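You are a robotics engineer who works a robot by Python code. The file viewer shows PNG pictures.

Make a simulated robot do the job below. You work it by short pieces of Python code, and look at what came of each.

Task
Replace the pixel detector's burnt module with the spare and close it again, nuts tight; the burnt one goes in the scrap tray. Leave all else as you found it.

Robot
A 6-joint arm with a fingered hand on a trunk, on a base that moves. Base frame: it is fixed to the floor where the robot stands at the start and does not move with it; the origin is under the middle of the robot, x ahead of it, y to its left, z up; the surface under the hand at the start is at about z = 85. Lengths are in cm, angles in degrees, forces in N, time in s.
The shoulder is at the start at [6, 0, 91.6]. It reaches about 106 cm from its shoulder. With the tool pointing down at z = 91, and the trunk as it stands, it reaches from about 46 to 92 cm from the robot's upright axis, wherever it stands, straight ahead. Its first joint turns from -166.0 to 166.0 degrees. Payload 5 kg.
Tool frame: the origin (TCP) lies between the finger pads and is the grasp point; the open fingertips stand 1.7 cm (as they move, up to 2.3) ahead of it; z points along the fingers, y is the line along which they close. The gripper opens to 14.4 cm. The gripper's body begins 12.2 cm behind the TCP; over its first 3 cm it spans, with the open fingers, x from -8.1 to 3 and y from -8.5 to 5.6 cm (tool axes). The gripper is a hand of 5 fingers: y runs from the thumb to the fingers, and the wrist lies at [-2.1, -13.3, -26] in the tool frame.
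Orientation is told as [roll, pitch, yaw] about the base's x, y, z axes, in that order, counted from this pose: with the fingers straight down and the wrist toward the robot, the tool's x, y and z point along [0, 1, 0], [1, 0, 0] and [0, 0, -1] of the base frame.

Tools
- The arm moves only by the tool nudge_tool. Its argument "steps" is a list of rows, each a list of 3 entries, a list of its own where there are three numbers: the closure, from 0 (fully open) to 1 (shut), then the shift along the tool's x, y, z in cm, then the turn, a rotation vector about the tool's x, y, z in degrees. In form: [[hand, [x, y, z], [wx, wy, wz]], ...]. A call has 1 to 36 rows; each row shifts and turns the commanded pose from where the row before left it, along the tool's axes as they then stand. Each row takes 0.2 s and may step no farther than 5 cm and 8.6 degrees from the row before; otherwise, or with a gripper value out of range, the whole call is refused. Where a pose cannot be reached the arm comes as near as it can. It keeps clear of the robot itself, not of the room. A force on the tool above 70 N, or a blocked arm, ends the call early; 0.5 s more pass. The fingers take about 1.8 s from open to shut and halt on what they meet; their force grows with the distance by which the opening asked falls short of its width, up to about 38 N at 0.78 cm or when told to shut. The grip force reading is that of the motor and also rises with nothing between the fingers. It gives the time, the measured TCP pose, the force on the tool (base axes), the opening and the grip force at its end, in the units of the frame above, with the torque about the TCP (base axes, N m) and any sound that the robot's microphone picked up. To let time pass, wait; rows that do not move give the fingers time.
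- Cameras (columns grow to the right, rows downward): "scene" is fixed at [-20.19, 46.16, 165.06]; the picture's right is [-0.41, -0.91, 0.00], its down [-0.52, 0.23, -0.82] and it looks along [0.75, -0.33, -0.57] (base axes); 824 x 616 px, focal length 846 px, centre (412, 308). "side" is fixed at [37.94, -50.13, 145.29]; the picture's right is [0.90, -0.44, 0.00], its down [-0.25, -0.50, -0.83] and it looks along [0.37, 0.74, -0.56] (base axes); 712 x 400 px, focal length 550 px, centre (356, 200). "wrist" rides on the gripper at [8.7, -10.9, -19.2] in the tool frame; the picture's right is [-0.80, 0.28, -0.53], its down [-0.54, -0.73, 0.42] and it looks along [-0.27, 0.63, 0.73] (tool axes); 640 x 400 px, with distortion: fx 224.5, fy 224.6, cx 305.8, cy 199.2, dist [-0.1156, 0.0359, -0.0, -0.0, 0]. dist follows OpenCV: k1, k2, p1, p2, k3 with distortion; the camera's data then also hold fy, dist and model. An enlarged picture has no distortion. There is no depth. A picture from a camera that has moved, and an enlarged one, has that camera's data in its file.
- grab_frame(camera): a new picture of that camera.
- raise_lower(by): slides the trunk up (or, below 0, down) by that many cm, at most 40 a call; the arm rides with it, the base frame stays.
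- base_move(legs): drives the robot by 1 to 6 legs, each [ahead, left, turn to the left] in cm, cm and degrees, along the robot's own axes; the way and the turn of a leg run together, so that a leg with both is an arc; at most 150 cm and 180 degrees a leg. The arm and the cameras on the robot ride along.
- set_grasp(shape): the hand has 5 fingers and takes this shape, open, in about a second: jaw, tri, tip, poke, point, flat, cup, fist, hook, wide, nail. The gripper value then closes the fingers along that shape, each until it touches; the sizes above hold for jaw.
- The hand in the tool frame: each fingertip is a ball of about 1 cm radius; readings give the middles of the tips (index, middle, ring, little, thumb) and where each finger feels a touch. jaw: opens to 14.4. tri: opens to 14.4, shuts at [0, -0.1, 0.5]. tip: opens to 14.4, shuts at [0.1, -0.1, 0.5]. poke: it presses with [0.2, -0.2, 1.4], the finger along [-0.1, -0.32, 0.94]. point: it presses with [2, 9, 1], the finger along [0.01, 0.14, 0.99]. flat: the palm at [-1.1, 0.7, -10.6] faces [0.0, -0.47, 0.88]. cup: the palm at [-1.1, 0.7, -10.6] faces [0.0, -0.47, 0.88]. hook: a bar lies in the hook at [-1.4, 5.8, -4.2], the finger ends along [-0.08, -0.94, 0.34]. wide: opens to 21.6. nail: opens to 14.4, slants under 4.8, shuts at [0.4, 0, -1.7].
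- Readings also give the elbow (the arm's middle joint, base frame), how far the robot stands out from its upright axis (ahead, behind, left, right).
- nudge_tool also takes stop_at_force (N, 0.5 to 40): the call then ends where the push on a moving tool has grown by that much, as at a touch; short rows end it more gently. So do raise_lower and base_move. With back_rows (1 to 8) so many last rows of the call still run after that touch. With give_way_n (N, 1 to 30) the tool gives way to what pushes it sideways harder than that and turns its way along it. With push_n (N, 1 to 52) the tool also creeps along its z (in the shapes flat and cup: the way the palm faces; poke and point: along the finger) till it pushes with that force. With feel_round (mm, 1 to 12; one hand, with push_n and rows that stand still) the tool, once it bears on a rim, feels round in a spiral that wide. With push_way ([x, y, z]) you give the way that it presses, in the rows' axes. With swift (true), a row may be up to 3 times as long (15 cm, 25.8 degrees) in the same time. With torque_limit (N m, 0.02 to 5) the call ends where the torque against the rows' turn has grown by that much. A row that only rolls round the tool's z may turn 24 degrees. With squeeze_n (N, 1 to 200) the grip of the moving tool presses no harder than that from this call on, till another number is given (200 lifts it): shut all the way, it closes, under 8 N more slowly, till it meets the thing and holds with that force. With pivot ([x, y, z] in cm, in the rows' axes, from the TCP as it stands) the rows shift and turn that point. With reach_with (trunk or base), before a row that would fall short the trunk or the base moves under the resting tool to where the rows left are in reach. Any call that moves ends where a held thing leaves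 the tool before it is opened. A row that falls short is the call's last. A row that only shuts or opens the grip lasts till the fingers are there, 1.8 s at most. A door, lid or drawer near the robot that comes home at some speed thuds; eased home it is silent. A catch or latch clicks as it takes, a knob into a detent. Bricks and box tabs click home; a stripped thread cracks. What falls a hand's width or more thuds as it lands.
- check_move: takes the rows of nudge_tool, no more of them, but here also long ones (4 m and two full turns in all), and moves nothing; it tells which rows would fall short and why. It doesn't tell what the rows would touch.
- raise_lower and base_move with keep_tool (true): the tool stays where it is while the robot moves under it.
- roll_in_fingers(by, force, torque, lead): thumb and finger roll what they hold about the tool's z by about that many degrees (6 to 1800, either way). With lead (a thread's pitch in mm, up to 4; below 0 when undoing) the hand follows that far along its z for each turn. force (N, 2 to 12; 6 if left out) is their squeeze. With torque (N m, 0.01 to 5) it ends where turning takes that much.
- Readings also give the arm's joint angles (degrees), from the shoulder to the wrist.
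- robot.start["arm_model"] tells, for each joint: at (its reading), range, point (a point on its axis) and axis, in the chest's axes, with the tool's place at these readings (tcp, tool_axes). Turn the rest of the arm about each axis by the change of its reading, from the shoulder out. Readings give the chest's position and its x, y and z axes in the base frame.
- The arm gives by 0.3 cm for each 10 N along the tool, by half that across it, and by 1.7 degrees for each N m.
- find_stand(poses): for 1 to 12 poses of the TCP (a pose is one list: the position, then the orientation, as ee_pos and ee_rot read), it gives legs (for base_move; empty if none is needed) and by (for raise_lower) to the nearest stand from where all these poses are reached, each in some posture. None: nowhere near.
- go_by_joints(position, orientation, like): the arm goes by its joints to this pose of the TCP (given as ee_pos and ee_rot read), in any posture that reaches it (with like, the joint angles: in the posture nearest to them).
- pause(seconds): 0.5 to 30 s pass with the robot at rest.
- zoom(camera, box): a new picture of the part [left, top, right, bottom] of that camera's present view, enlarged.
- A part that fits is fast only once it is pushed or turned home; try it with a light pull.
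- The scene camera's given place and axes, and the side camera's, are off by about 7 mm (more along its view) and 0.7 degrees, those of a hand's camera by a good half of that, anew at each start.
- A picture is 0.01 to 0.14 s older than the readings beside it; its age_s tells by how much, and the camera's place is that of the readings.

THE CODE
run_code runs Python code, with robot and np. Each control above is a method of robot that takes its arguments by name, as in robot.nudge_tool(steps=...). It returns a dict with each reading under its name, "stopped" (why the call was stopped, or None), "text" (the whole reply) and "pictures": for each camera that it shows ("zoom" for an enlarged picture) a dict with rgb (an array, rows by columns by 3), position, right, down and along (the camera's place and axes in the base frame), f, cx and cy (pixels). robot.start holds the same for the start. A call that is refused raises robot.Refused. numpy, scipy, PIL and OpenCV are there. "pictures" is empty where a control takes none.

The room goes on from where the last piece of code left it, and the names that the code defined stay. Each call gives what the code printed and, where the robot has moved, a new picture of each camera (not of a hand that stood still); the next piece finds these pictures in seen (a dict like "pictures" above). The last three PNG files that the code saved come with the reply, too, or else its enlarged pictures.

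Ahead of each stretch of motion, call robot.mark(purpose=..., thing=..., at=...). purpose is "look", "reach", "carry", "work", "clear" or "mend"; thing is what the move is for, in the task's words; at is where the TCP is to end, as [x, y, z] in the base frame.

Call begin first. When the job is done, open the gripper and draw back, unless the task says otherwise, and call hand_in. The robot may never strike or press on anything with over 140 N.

Request:
begin()

```text
The code runs in /workdir/runs/start0.
clock: 0.0
ee_pos: [52.93, -8.36, 103.76]
ee_rot: [0.0, 0.0, 0.0]
force: [0.4, -0.1, 0.1]
torque: [-0.02, 0.03, 0.03]
opening: 14.37
grip_force: 0.0
shape: jaw
fingertips: [[0.87, 8.04, 0.45], [-1.62, 8.24, 0.57], [-3.85, 8.27, -0.03], [-6.04, 7.98, -2.61], [-0.01, -8.33, 0.29]]
joint angles: [17.3, -16.0, 0.0, 107.0, -4.3, 63.2, -38.6]
elbow: [0.31, 1.85, 126.54]
trunk travel left (down, up): [-32.5, 26.5]
robot x, y, heading: [0.21, 0.1, -0.0]
stands out: [63.7, 31.9, 31.9, 31.9]
chest position: [-0.04, 0.04, 91.53]
chest axes: [[1.0, 0.0, -0.0004], [0.0, 1.0, -0.0002], [0.0004, 0.0002, 1.0]]
at 0 s; pictures: scene, wrist, side
```

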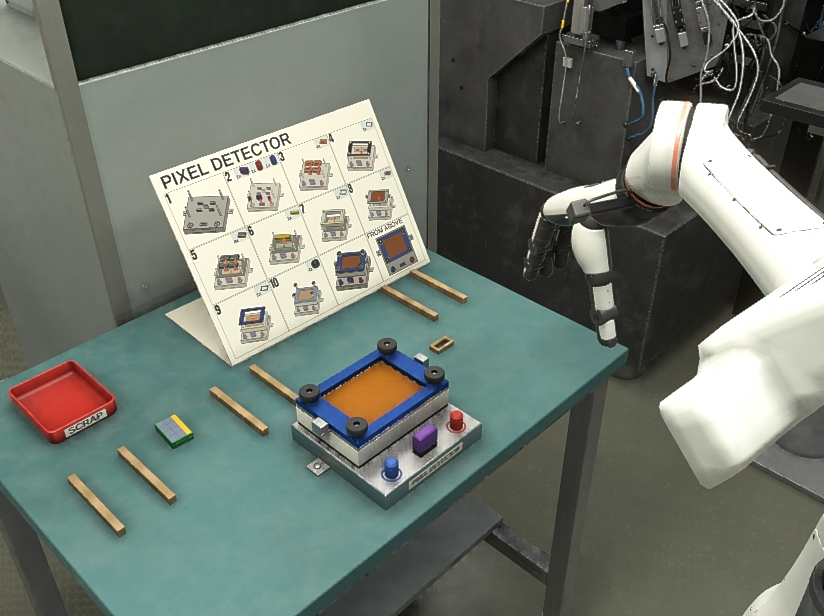

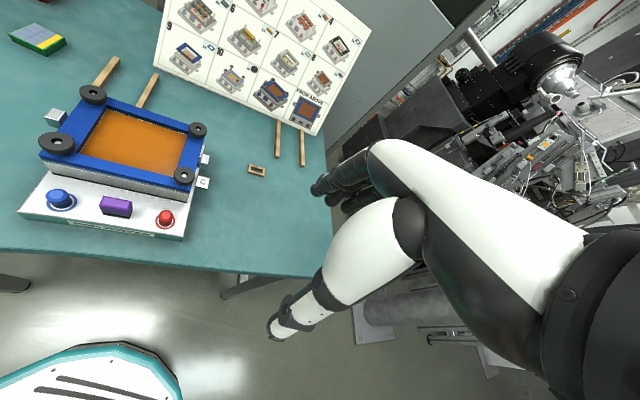

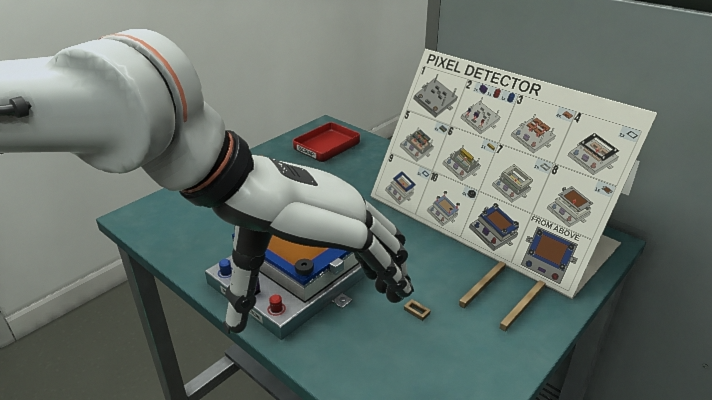

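```python
from PIL import Image
import os
print(robot.start.keys())
for k,v in robot.start.items():
    if k not in ('pictures',): print(k, v)
def Z(cam, box, name=None):
    r = robot.zoom(camera=cam, box=box)
    p = r['pictures']['zoom']
    if name: Image.fromarray(p['rgb']).save(name)
    return p
p=Z('scene',[140,90,440,370],'a.png'); print(p['rgb'].shape, {k:v for k,v in p.items() if k!='rgb'})
p=Z('side',[360,40,670,310],'b.png')
p=Z('scene',[280,320,500,520],'c.png')
```

```text
dict_keys(['stopped', 'text', 'clock', 'ee_pos', 'ee_rot', 'force', 'torque', 'opening', 'grip_force', 'shape', 'fingertips', 'joint angles', 'elbow', 'trunk travel left (down, up)', 'robot x, y, heading', 'stands out', 'chest position', 'chest axes', 'pictures', 'arm_model'])
stopped None
text clock: 0.0
ee_pos: [52.93, -8.36, 103.76]
ee_rot: [0.0, 0.0, 0.0]
force: [0.4, -0.1, 0.1]
torque: [-0.02, 0.03, 0.03]
opening: 14.37
grip_force: 0.0
shape: jaw
fingertips: [[0.87, 8.04, 0.45], [-1.62, 8.24, 0.57], [-3.85, 8.27, -0.03], [-6.04, 7.98, -2.61], [-0.01, -8.33, 0.29]]
joint angles: [17.3, -16.0, 0.0, 107.0, -4.3, 63.2, -38.6]
elbow: [0.31, 1.85, 126.54]
trunk travel left (down, up): [-32.5, 26.5]
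robot x, y, heading: [0.21, 0.1, -0.0]
stands out: [63.7, 31.9, 31.9, 31.9]
chest position: [-0.04, 0.04, 91.53]
chest axes: [[1.0, 0.0, -0.0004], [0.0, 1.0, -0.0002], [0.0004, 0.0002, 1.0]]
clock 0.0
ee_pos [52.93, -8.36, 103.76]
ee_rot [0.0, 0.0, 0.0]
force [0.4, -0.1, 0.1]
torque [-0.02, 0.03, 0.03]
opening 14.37
grip_force 0.0
shape jaw
fingertips [[0.87, 8.04, 0.45], [-1.62, 8.24, 0.57], [-3.85, 8.27, -0.03], [-6.04, 7.98, -2.61], [-0.01, -8.33, 0.29]]
joint angles [17.3, -16.0, 0.0, 107.0, -4.3, 63.2, -38.6]
elbow [0.31, 1.85, 126.54]
trunk travel left (down, up) [-32.5, 26.5]
robot x, y, heading [0.21, 0.1, -0.0]
stands out [63.7, 31.9, 31.9, 31.9]
chest position [-0.04, 0.04, 91.53]
chest axes [[1.0, 0.0, -0.0004], [0.0, 1.0, -0.0002], [0.0004, 0.0002, 1.0]]
arm_model {'at': [17.26, -16.0, 0.0, 106.96, -4.35, 63.22, -38.64], 'range': [[-164.0, 164.0], [-84.0, 118.0], [0.0, 0.0], [2.0, 147.0], [-164.0, 164.0], [-164.0, 164.0], [-172.0, 172.0]], 'point': [[5.97, -0.02, -17.14], [5.96, -0.02, 0.03], [3.17, 0.84, 10.23], [0.24, 1.75, 35.11], [12.83, -2.17, 38.8], [39.47, -10.45, 38.34], [43.69, -10.44, 32.75]], 'axis': [[0.0004, 0.0002, -1.0], [0.2967, 0.955, 0.0003], [0.0, 0.0, 0.0], [0.2967, 0.955, 0.0003], [0.9548, -0.2967, -0.0165], [0.7328, 0.6765, -0.0736], [0.6021, 0.0003, -0.7984]], 'slides': [False, False, False, False, False, False, False], 'tcp': [52.81, -8.31, 12.33], 'tool_axes': [[-0.0001, 1.0, 0.0003], [1.0, 0.0001, 0.0004], [0.0004, 0.0003, -1.0]]}
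(616, 824, 3) {'position': array([-20.19,  46.16, 165.06]), 'right': array([-0.4059, -0.9139,  0.    ]), 'down': array([-0.5231,  0.2323, -0.82  ]), 'along': array([ 0.7494, -0.3328, -0.5723]), 'f': 1861.7, 'cx': 680.4, 'cy': 479.6, 'age_s': 0.054}
at 0 s; pictures: a.png, b.png, c.png
```

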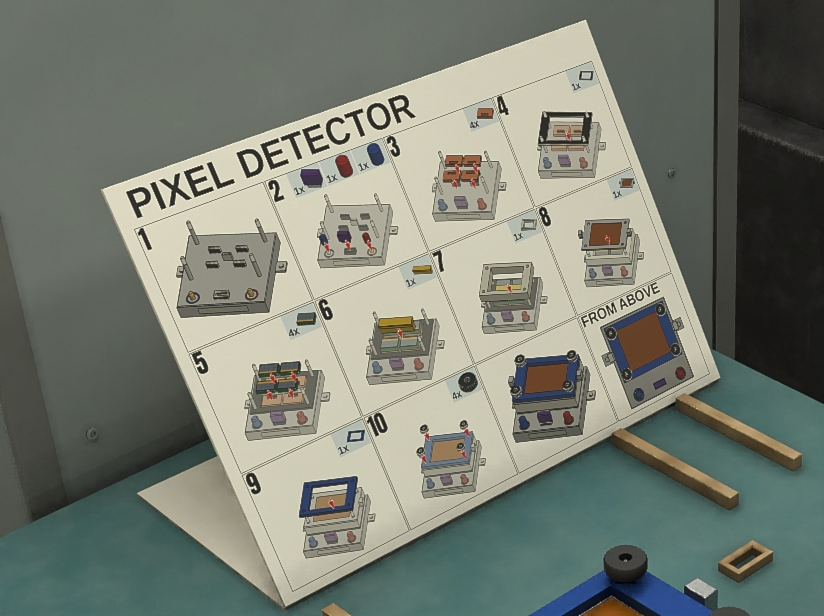

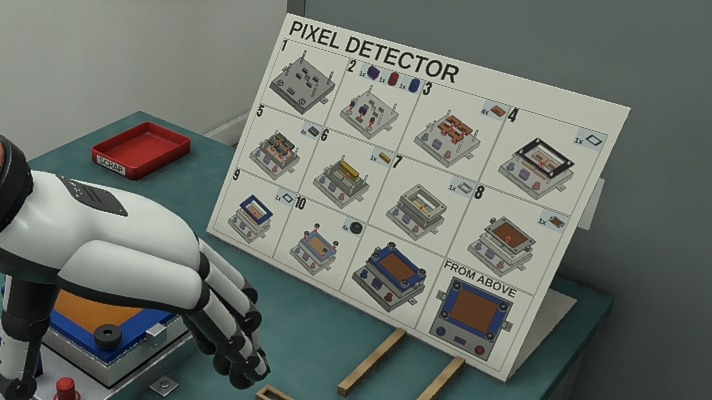

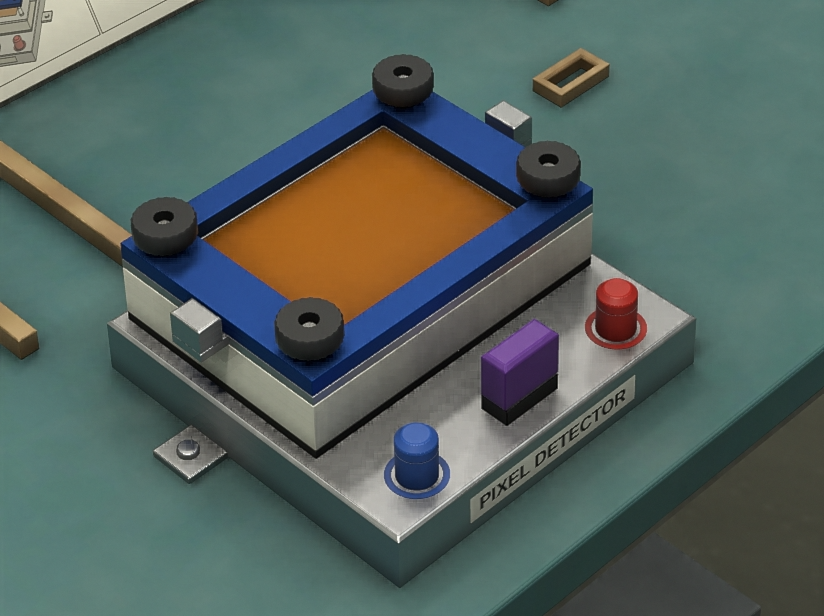

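```python
p=Z('scene',[160,150,295,250],'a.png')
p=Z('scene',[275,110,410,210],'b.png')
p=Z('scene',[190,215,325,315],'c.png')
```

```text
at 0 s; pictures: a.png, b.png, c.png
```

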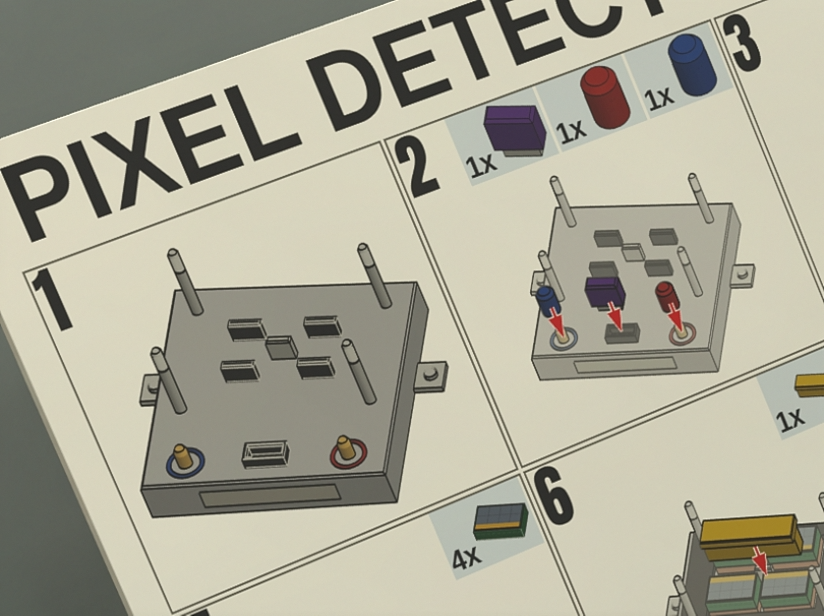

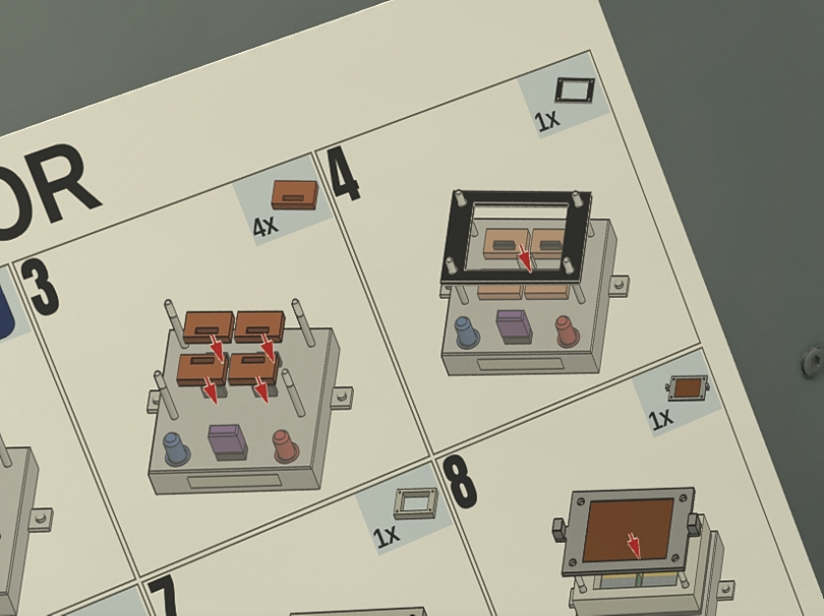

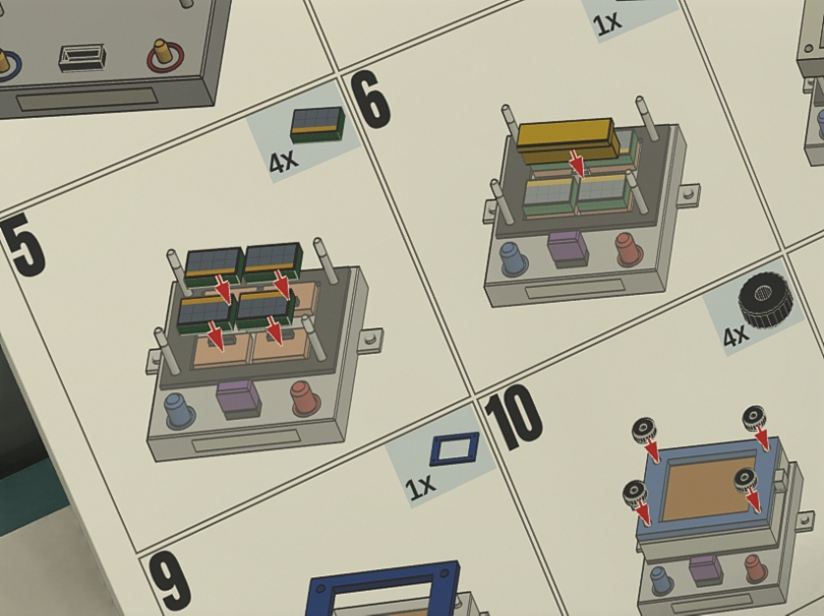

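```python
p=Z('scene',[295,160,430,260],'a.png')
p=Z('scene',[210,255,345,355],'b.png')
p=Z('scene',[310,205,445,305],'c.png')
```

```text
at 0 s; pictures: a.png, b.png, c.png
```

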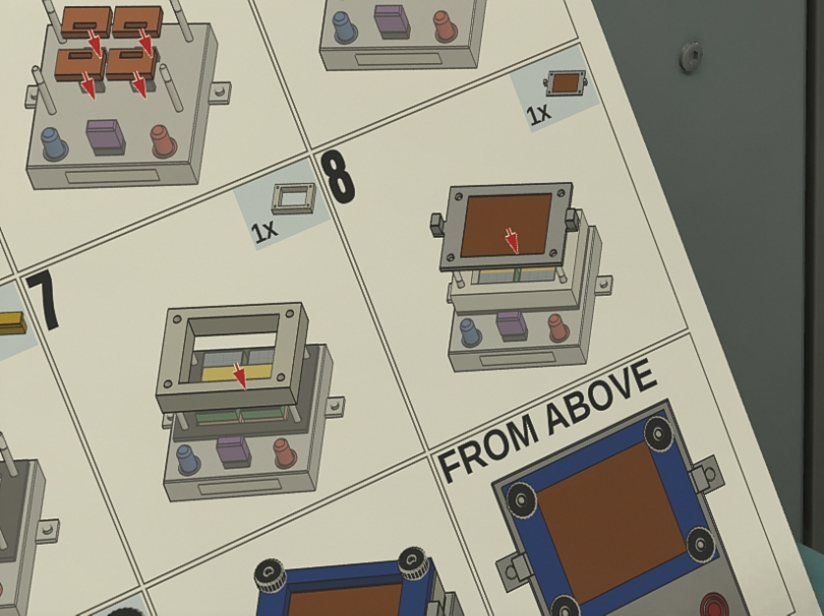

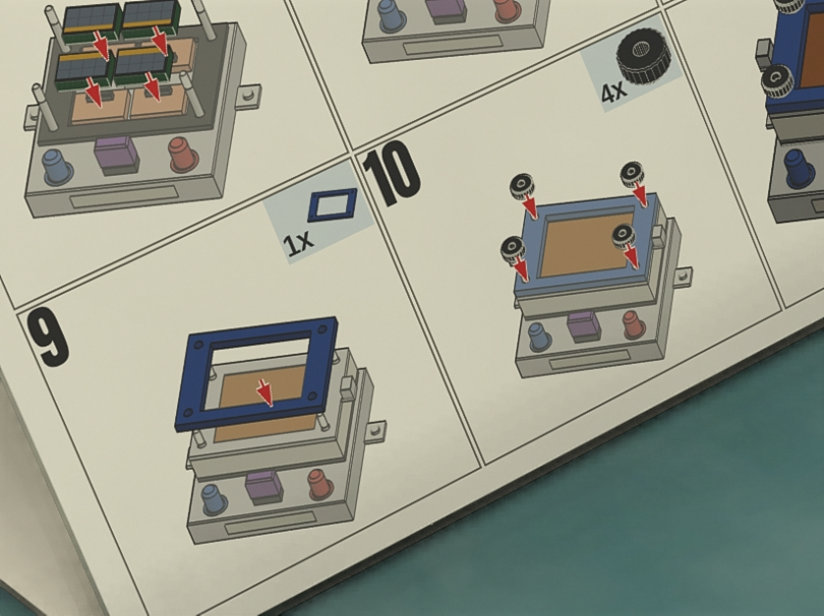

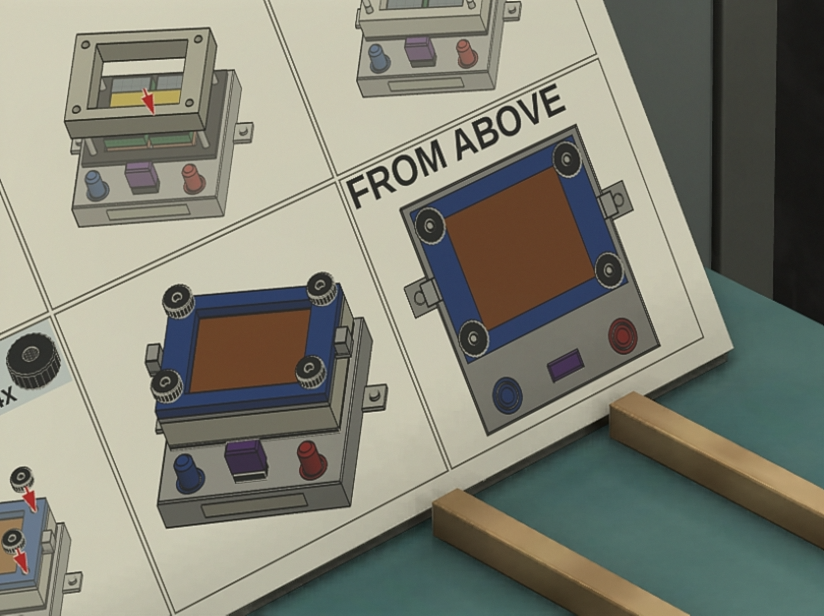

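```python
p=Z('side',[505,100,635,175],'a.png')
p=Z('side',[485,160,615,235],'b.png')
p=Z('side',[390,115,520,190],'c.png')
```

```text
at 0 s; pictures: a.png, b.png, c.png
```

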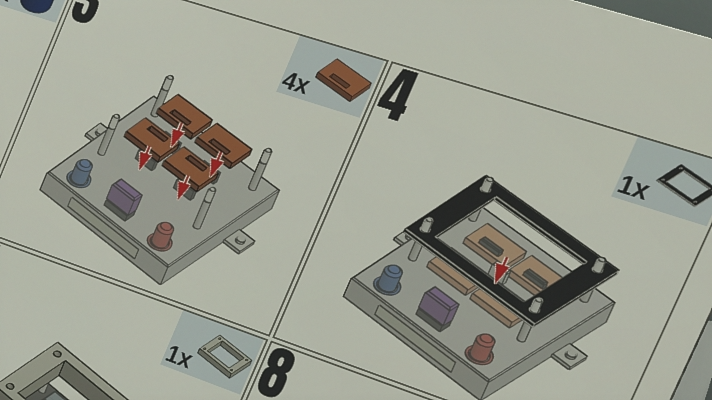

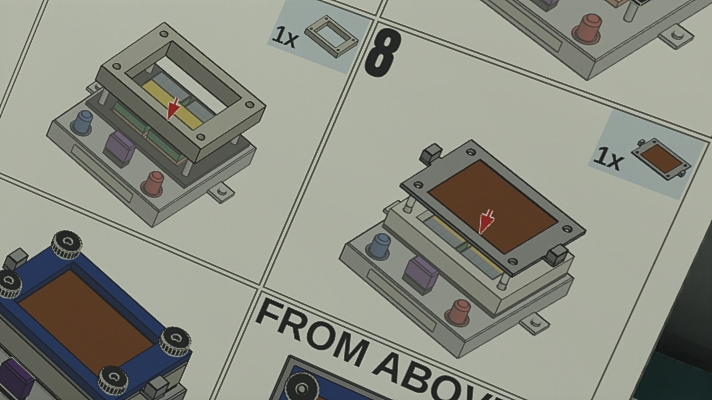

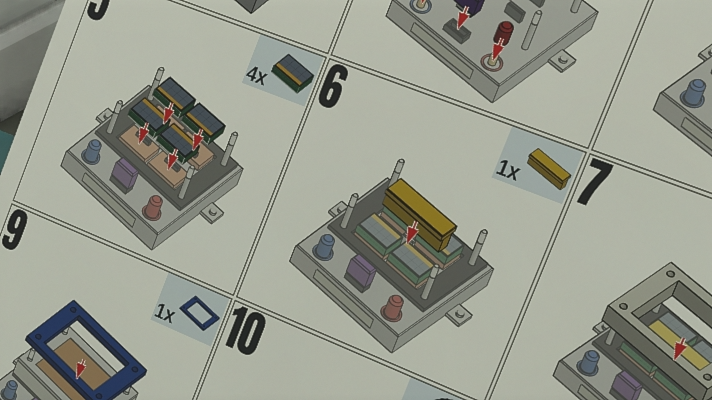

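```python
p=Z('scene',[0,340,320,580],'a.png')
p=Z('scene',[130,395,230,470],'b.png')
p=Z('side',[360,240,560,355],'c.png')
```

```text
at 0 s; pictures: a.png, b.png, c.png
```

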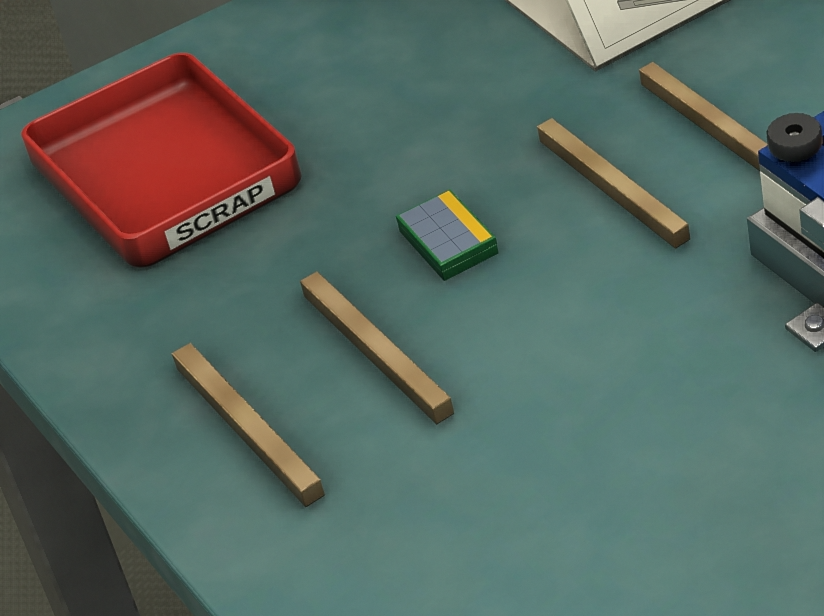

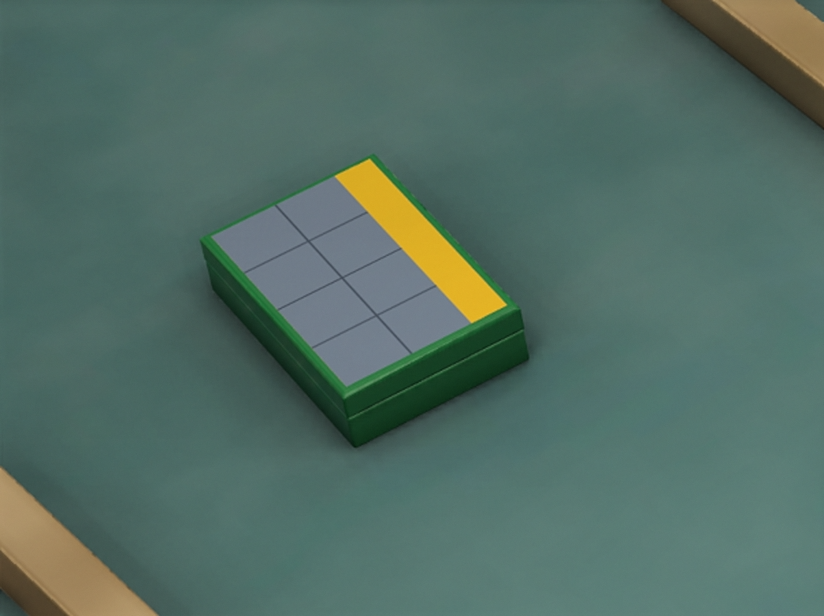

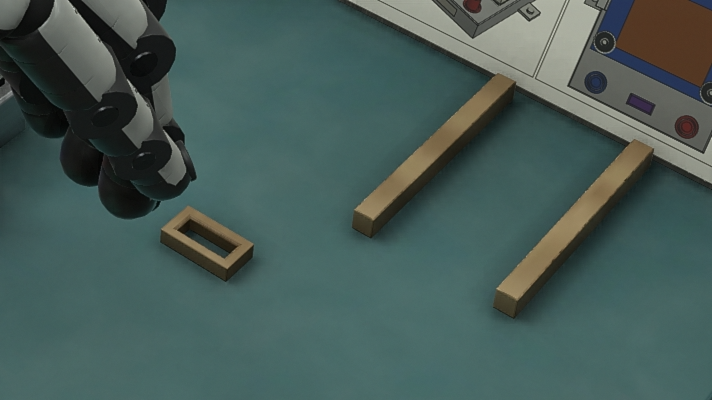

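```python
p=Z('wrist',[0,50,300,250],'a.png'); print({k:v for k,v in p.items() if k!='rgb'}, p['rgb'].shape)
p=Z('wrist',[0,0,130,90],'b.png')
p=Z('side',[190,220,400,345],'c.png')
print({k:v for k,v in robot.start['pictures']['wrist'].items() if k!='rgb'})
print({k:v for k,v in robot.start['pictures']['side'].items() if k!='rgb'})
print({k:v for k,v in robot.start['pictures']['scene'].items() if k!='rgb'})
```

```text
{'position': array([ 42.05,   0.55, 123.02]), 'right': array([ 0.2835, -0.7962,  0.5346]), 'down': array([-0.7256, -0.5426, -0.4232]), 'along': array([ 0.627 , -0.2679, -0.7314]), 'f': 409.0, 'cx': 627.6, 'cy': 296.4, 'age_s': 0.024} (397, 640, 3)
{'position': array([ 42.05,   0.55, 123.02]), 'right': array([ 0.2835, -0.7962,  0.5346]), 'down': array([-0.7256, -0.5426, -0.4232]), 'along': array([ 0.627 , -0.2679, -0.7314]), 'f': 224.5, 'cx': 305.8, 'cy': 199.2, 'fy': 224.6, 'dist': array([-0.1156,  0.0359, -0.    , -0.    ,  0.    ]), 'model': 'radial', 'age_s': 0.024}
{'position': array([ 37.94, -50.13, 145.29]), 'right': array([ 0.896, -0.444,  0.   ]), 'down': array([-0.2477, -0.4998, -0.8299]), 'along': array([ 0.3685,  0.7436, -0.5578]), 'f': 549.5, 'cx': 356.0, 'cy': 200.0, 'age_s': 0.034}
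{'position': array([-20.19,  46.16, 165.06]), 'right': array([-0.4059, -0.9139,  0.    ]), 'down': array([-0.5231,  0.2323, -0.82  ]), 'along': array([ 0.7494, -0.3328, -0.5723]), 'f': 846.2, 'cx': 412.0, 'cy': 308.0, 'age_s': 0.054}
at 0 s; pictures: a.png, b.png, c.png
```

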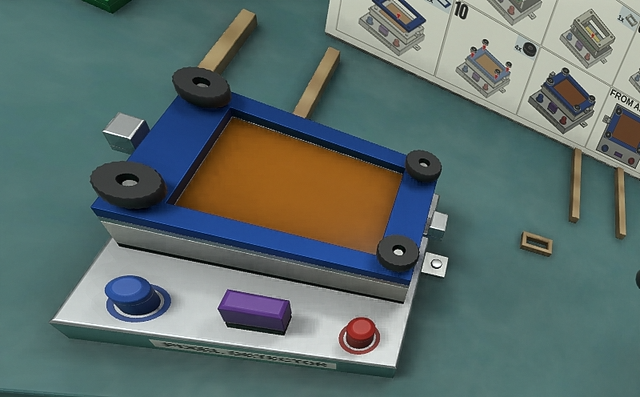

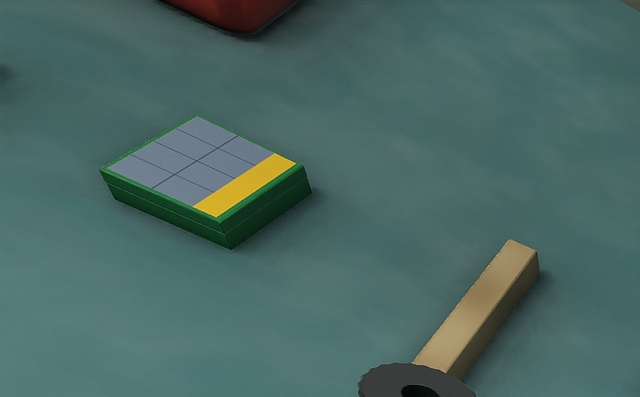

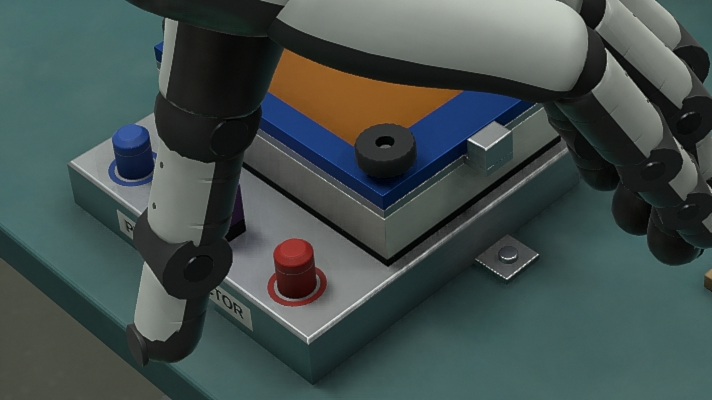

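```python
import cv2, pickle
from scipy.spatial.transform import Rotation as Rot
from scipy.optimize import least_squares
np.set_printoptions(precision=3, suppress=True, linewidth=160)
PIC={}
def ZZ(key, cam, box, name=None):
    p=Z(cam,box,name); p=dict(p); p['cam']=cam; PIC[key]=p; return p
def ray(p,u,v):
    x=(u-p['cx'])/p['f']; y=(v-p['cy'])/p.get('fy',p['f'])
    if 'dist' in p and p['dist'] is not None and np.any(np.array(p['dist'])!=0):
        K=np.array([[p['f'],0,p['cx']],[0,p.get('fy',p['f']),p['cy']],[0,0,1]])
        x,y=cv2.undistortPointsIter(np.array([[[u,v]]],float),K,np.array(p['dist'],float),None,None,(3,100,1e-10))[0,0]
    d=np.array(p['along'])+x*np.array(p['right'])+y*np.array(p['down'])
    return np.array(p['position'],float), d/np.linalg.norm(d)
def onz(p,u,v,z):
    o,d=ray(p,u,v); return o+d*(z-o[2])/d[2]
def tri(obs):
    A=np.zeros((3,3)); b=np.zeros(3); rs=[]
    for p,u,v in obs:
        o,d=ray(p,u,v); M=np.eye(3)-np.outer(d,d); A+=M; b+=M@o; rs.append((o,M))
    X=np.linalg.solve(A,b)
    return X,[round(float(np.linalg.norm(M@(X-o))),3) for o,M in rs]
def proj(p,X):
    d=np.array(X,float)-np.array(p['position'])
    z=d@np.array(p['along']); x=d@np.array(p['right'])/z; y=d@np.array(p['down'])/z
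    if 'dist' in p and p['dist'] is not None:
        k=p['dist']; r2=x*x+y*y; s=1+k[0]*r2+k[1]*r2*r2+k[4]*r2**3; x=x*s;y=y*s
    return np.stack([p['cx']+p['f']*x,p['cy']+p.get('fy',p['f'])*y],-1)
ZZ('s1','scene',[285,375,422,478],'a.png')
ZZ('s2','scene',[360,330,497,433],'b.png')
ZZ('s3','scene',[355,410,492,513],'c.png')
```

```text
at 0 s; pictures: a.png, b.png, c.png
```

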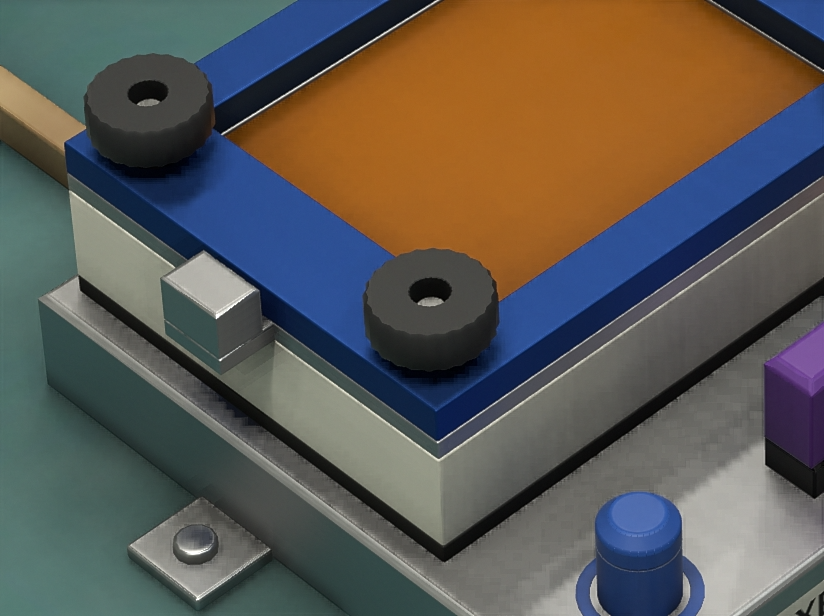

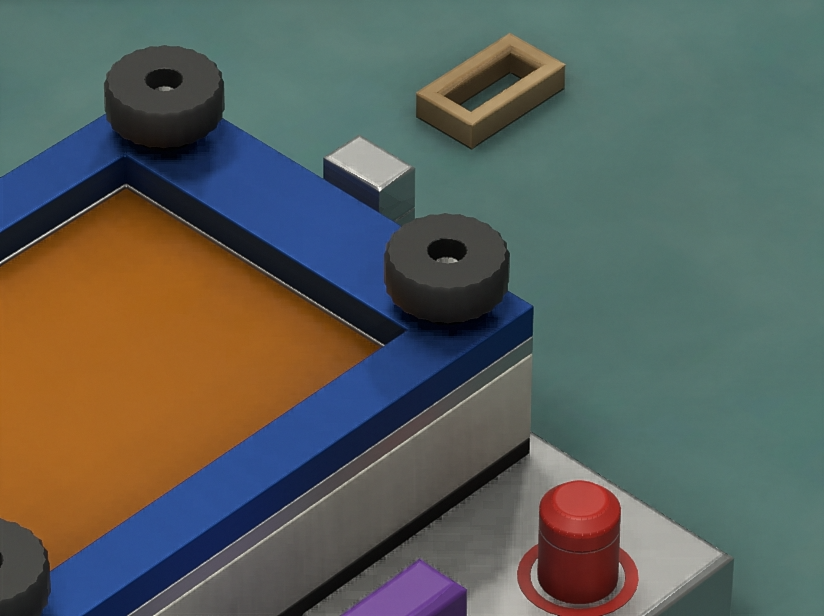

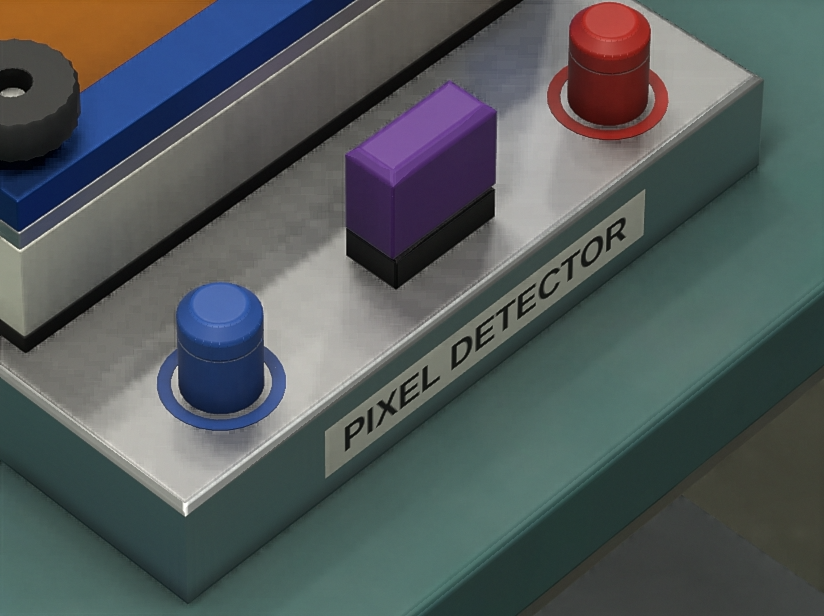

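```python
ZZ('d1','side',[245,245,375,343],'a.png')
ZZ('w1','wrist',[10,75,140,225],'b.png')
ZZ('w2','wrist',[130,110,280,250],'c.png')
for k in PIC: print(k,PIC[k]['rgb'].shape,PIC[k]['f'],PIC[k]['cx'],PIC[k]['cy'])
```

```text
s1 (616, 824, 3) 5060.9 761.9 -400.7
s2 (616, 824, 3) 5060.9 313.3 -131.6
s3 (616, 824, 3) 5060.9 343.2 -610.0
d1 (400, 712, 3) 2242.8 543.8 -183.7
w1 (397, 640, 3) 539.1 858.8 328.6
w2 (397, 640, 3) 590.6 603.9 253.4
at 0 s; pictures: a.png, b.png, c.png
```

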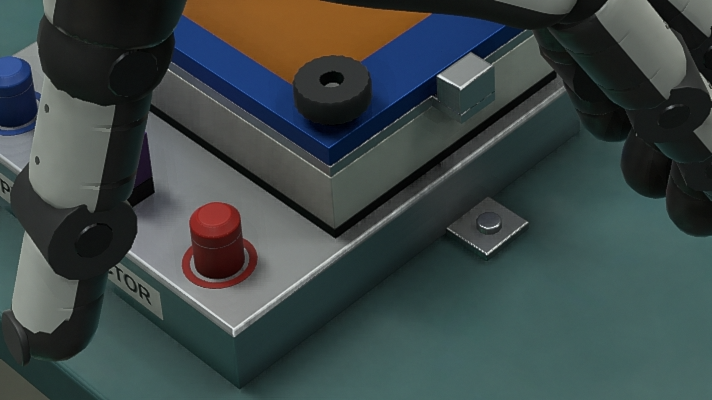

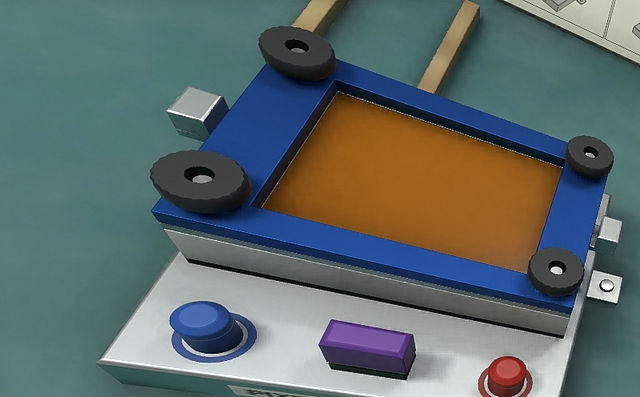

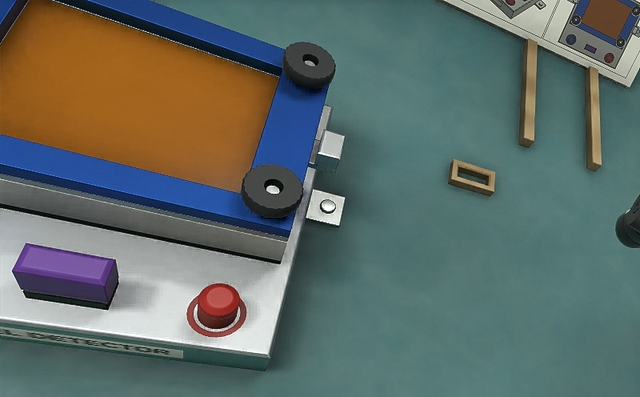

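```python
F={
'nFL':[('s1',430.5,291),('w1',200,173)],
'nBL':[('s1',148,93),('w1',296.5,46)],
'nBR':[('s2',164,79),('w2',310.5,60)],
'nFR':[('s2',447,250),('d1',331.5,78),('w2',273.5,187)],
'red':[('s2',580,499),('d1',214.5,214),('w2',219,297)],
'blue':[('s3',219,302),('w1',198,316)],
'baseFRt':[('s3',763,79),('d1',234,335),('w2',270,357)],
'baseFRb':[('s3',759,165),('d1',241,388)],
'baseFLt':[('s3',186,514),('w1',97,363)],
'frFR':[('s2',533,307),('d1',330,150),('w2',290,231)],
'frFL':[('s1',436,411),('w1',151,210)],
'boltR':[('d1',488,219),('w2',328,206)],
'tabR':[('s2',369,163),('d1',465,70),('w2',331,144)],
'tabL':[('s1',210,284),('w1',195,103)],
'gaskFR':[('s2',529,452),('d1',336,238),('w2',280,262)],
}
for k,o in F.items():
    print(k,*tri([(PIC[a],u,v) for a,u,v in o]))
```

```text
nFL [53.618 20.862 93.308] [0.041, 0.041]
nBL [61.973 24.223 93.275] [0.077, 0.077]
nBR [67.154 11.141 93.354] [0.073, 0.073]
nFR [58.483  7.771 93.416] [0.25, 0.343, 0.125]
red [53.509  6.848 89.774] [0.223, 0.375, 0.162]
blue [49.285 18.04  89.739] [0.086, 0.086]
baseFRt [52.775  3.333 87.383] [0.185, 0.363, 0.186]
baseFRb [52.68   3.288 84.746] [0.255, 0.255]
baseFLt [46.358 20.049 87.238] [0.069, 0.069]
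frFR [57.638  6.031 91.806] [0.245, 0.368, 0.131]
frFL [51.757 21.5   91.779] [0.054, 0.054]
boltR [63.746  6.356 85.402] [0.227, 0.227]
tabR [63.487  7.426 92.18 ] [0.222, 0.344, 0.136]
tabL [56.964 24.596 92.057] [0.064, 0.064]
gaskFR [57.676  6.046 87.528] [0.18, 0.402, 0.227]
at 0 s; pictures: none, as the robot has not moved
```

```python
ZZ('s4','scene',[55,435,192,538],'a.png')
ZZ('s5','scene',[150,355,310,475],'b.png')
ZZ('s6','scene',[365,260,502,363],'c.png')
```

```text
at 0 s; pictures: a.png, b.png, c.png
```

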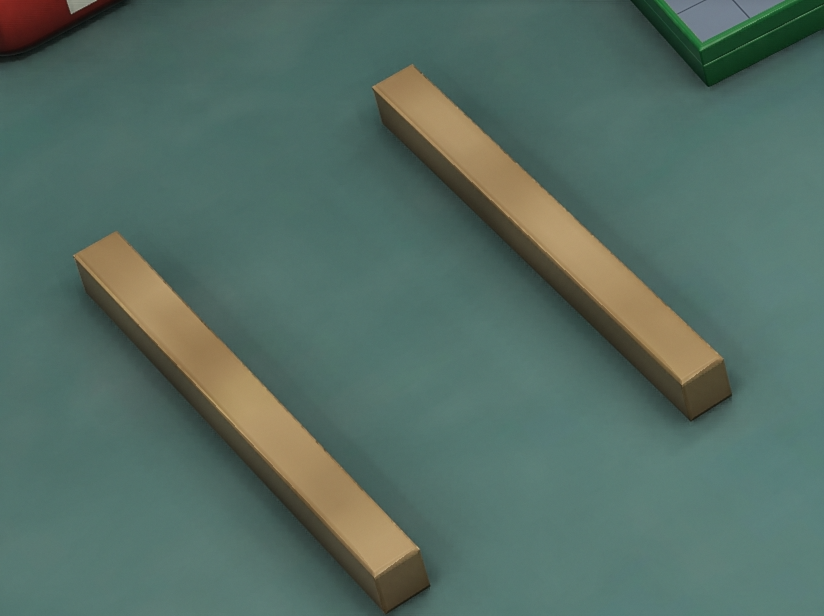

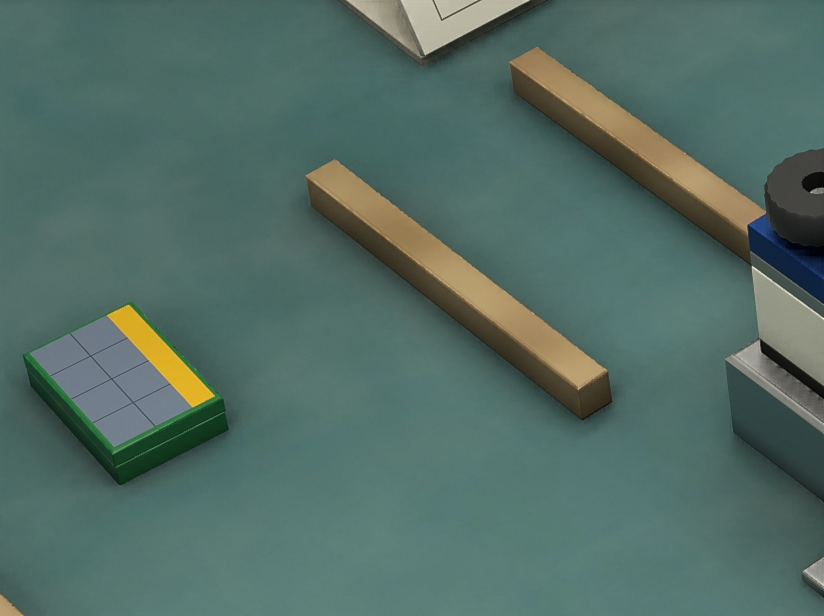

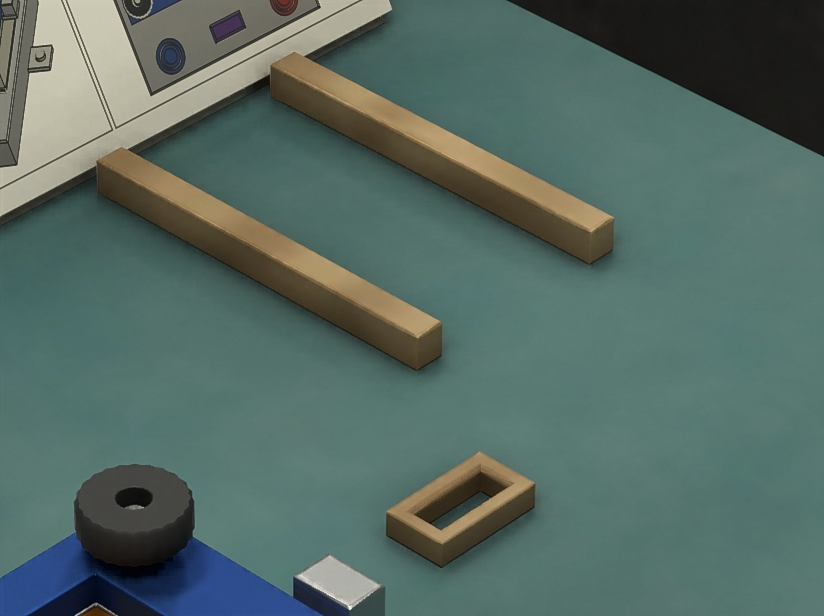

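```python
ZZ('s7','scene',[0,350,137,453],'a.png')
ZZ('d2','side',[270,110,390,177],'b.png')
ZZ('d3','side',[395,250,560,343],'c.png')
```

```text
at 0 s; pictures: a.png, b.png, c.png
```

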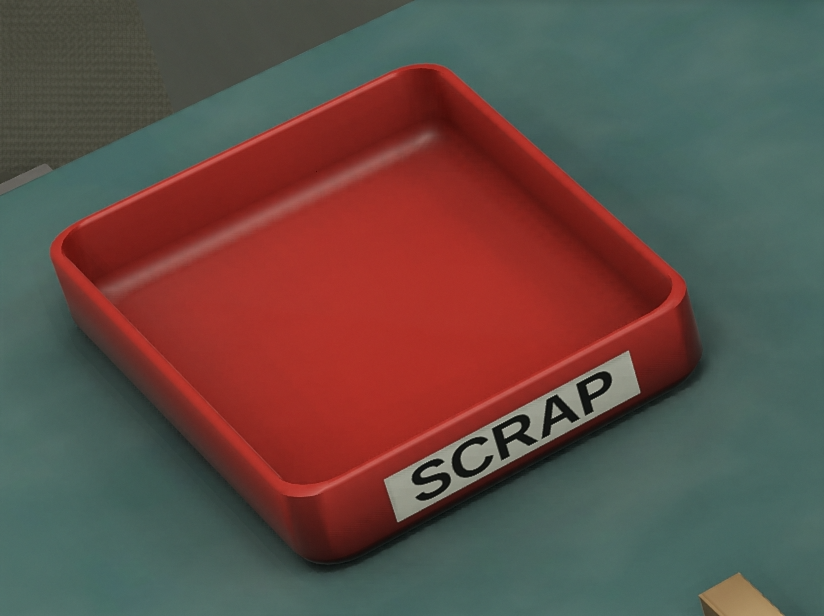

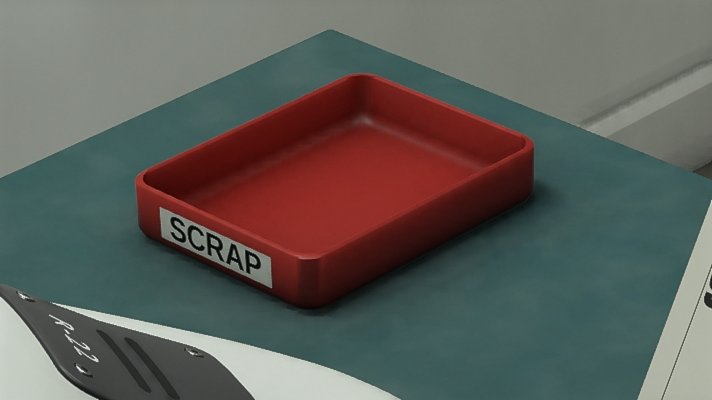

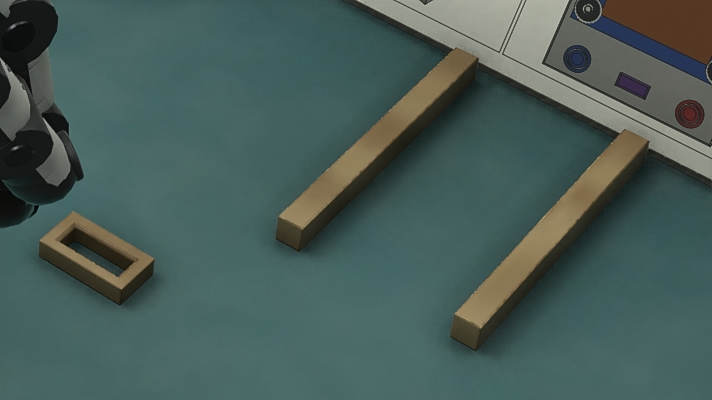

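```python
ZZ('w3','wrist',[0,10,130,90],'a.png')
ZZ('w4','wrist',[220,110,330,180],'b.png')
ZZ('w5','wrist',[80,30,190,110],'c.png')
```

```text
at 0 s; pictures: a.png, b.png, c.png
```

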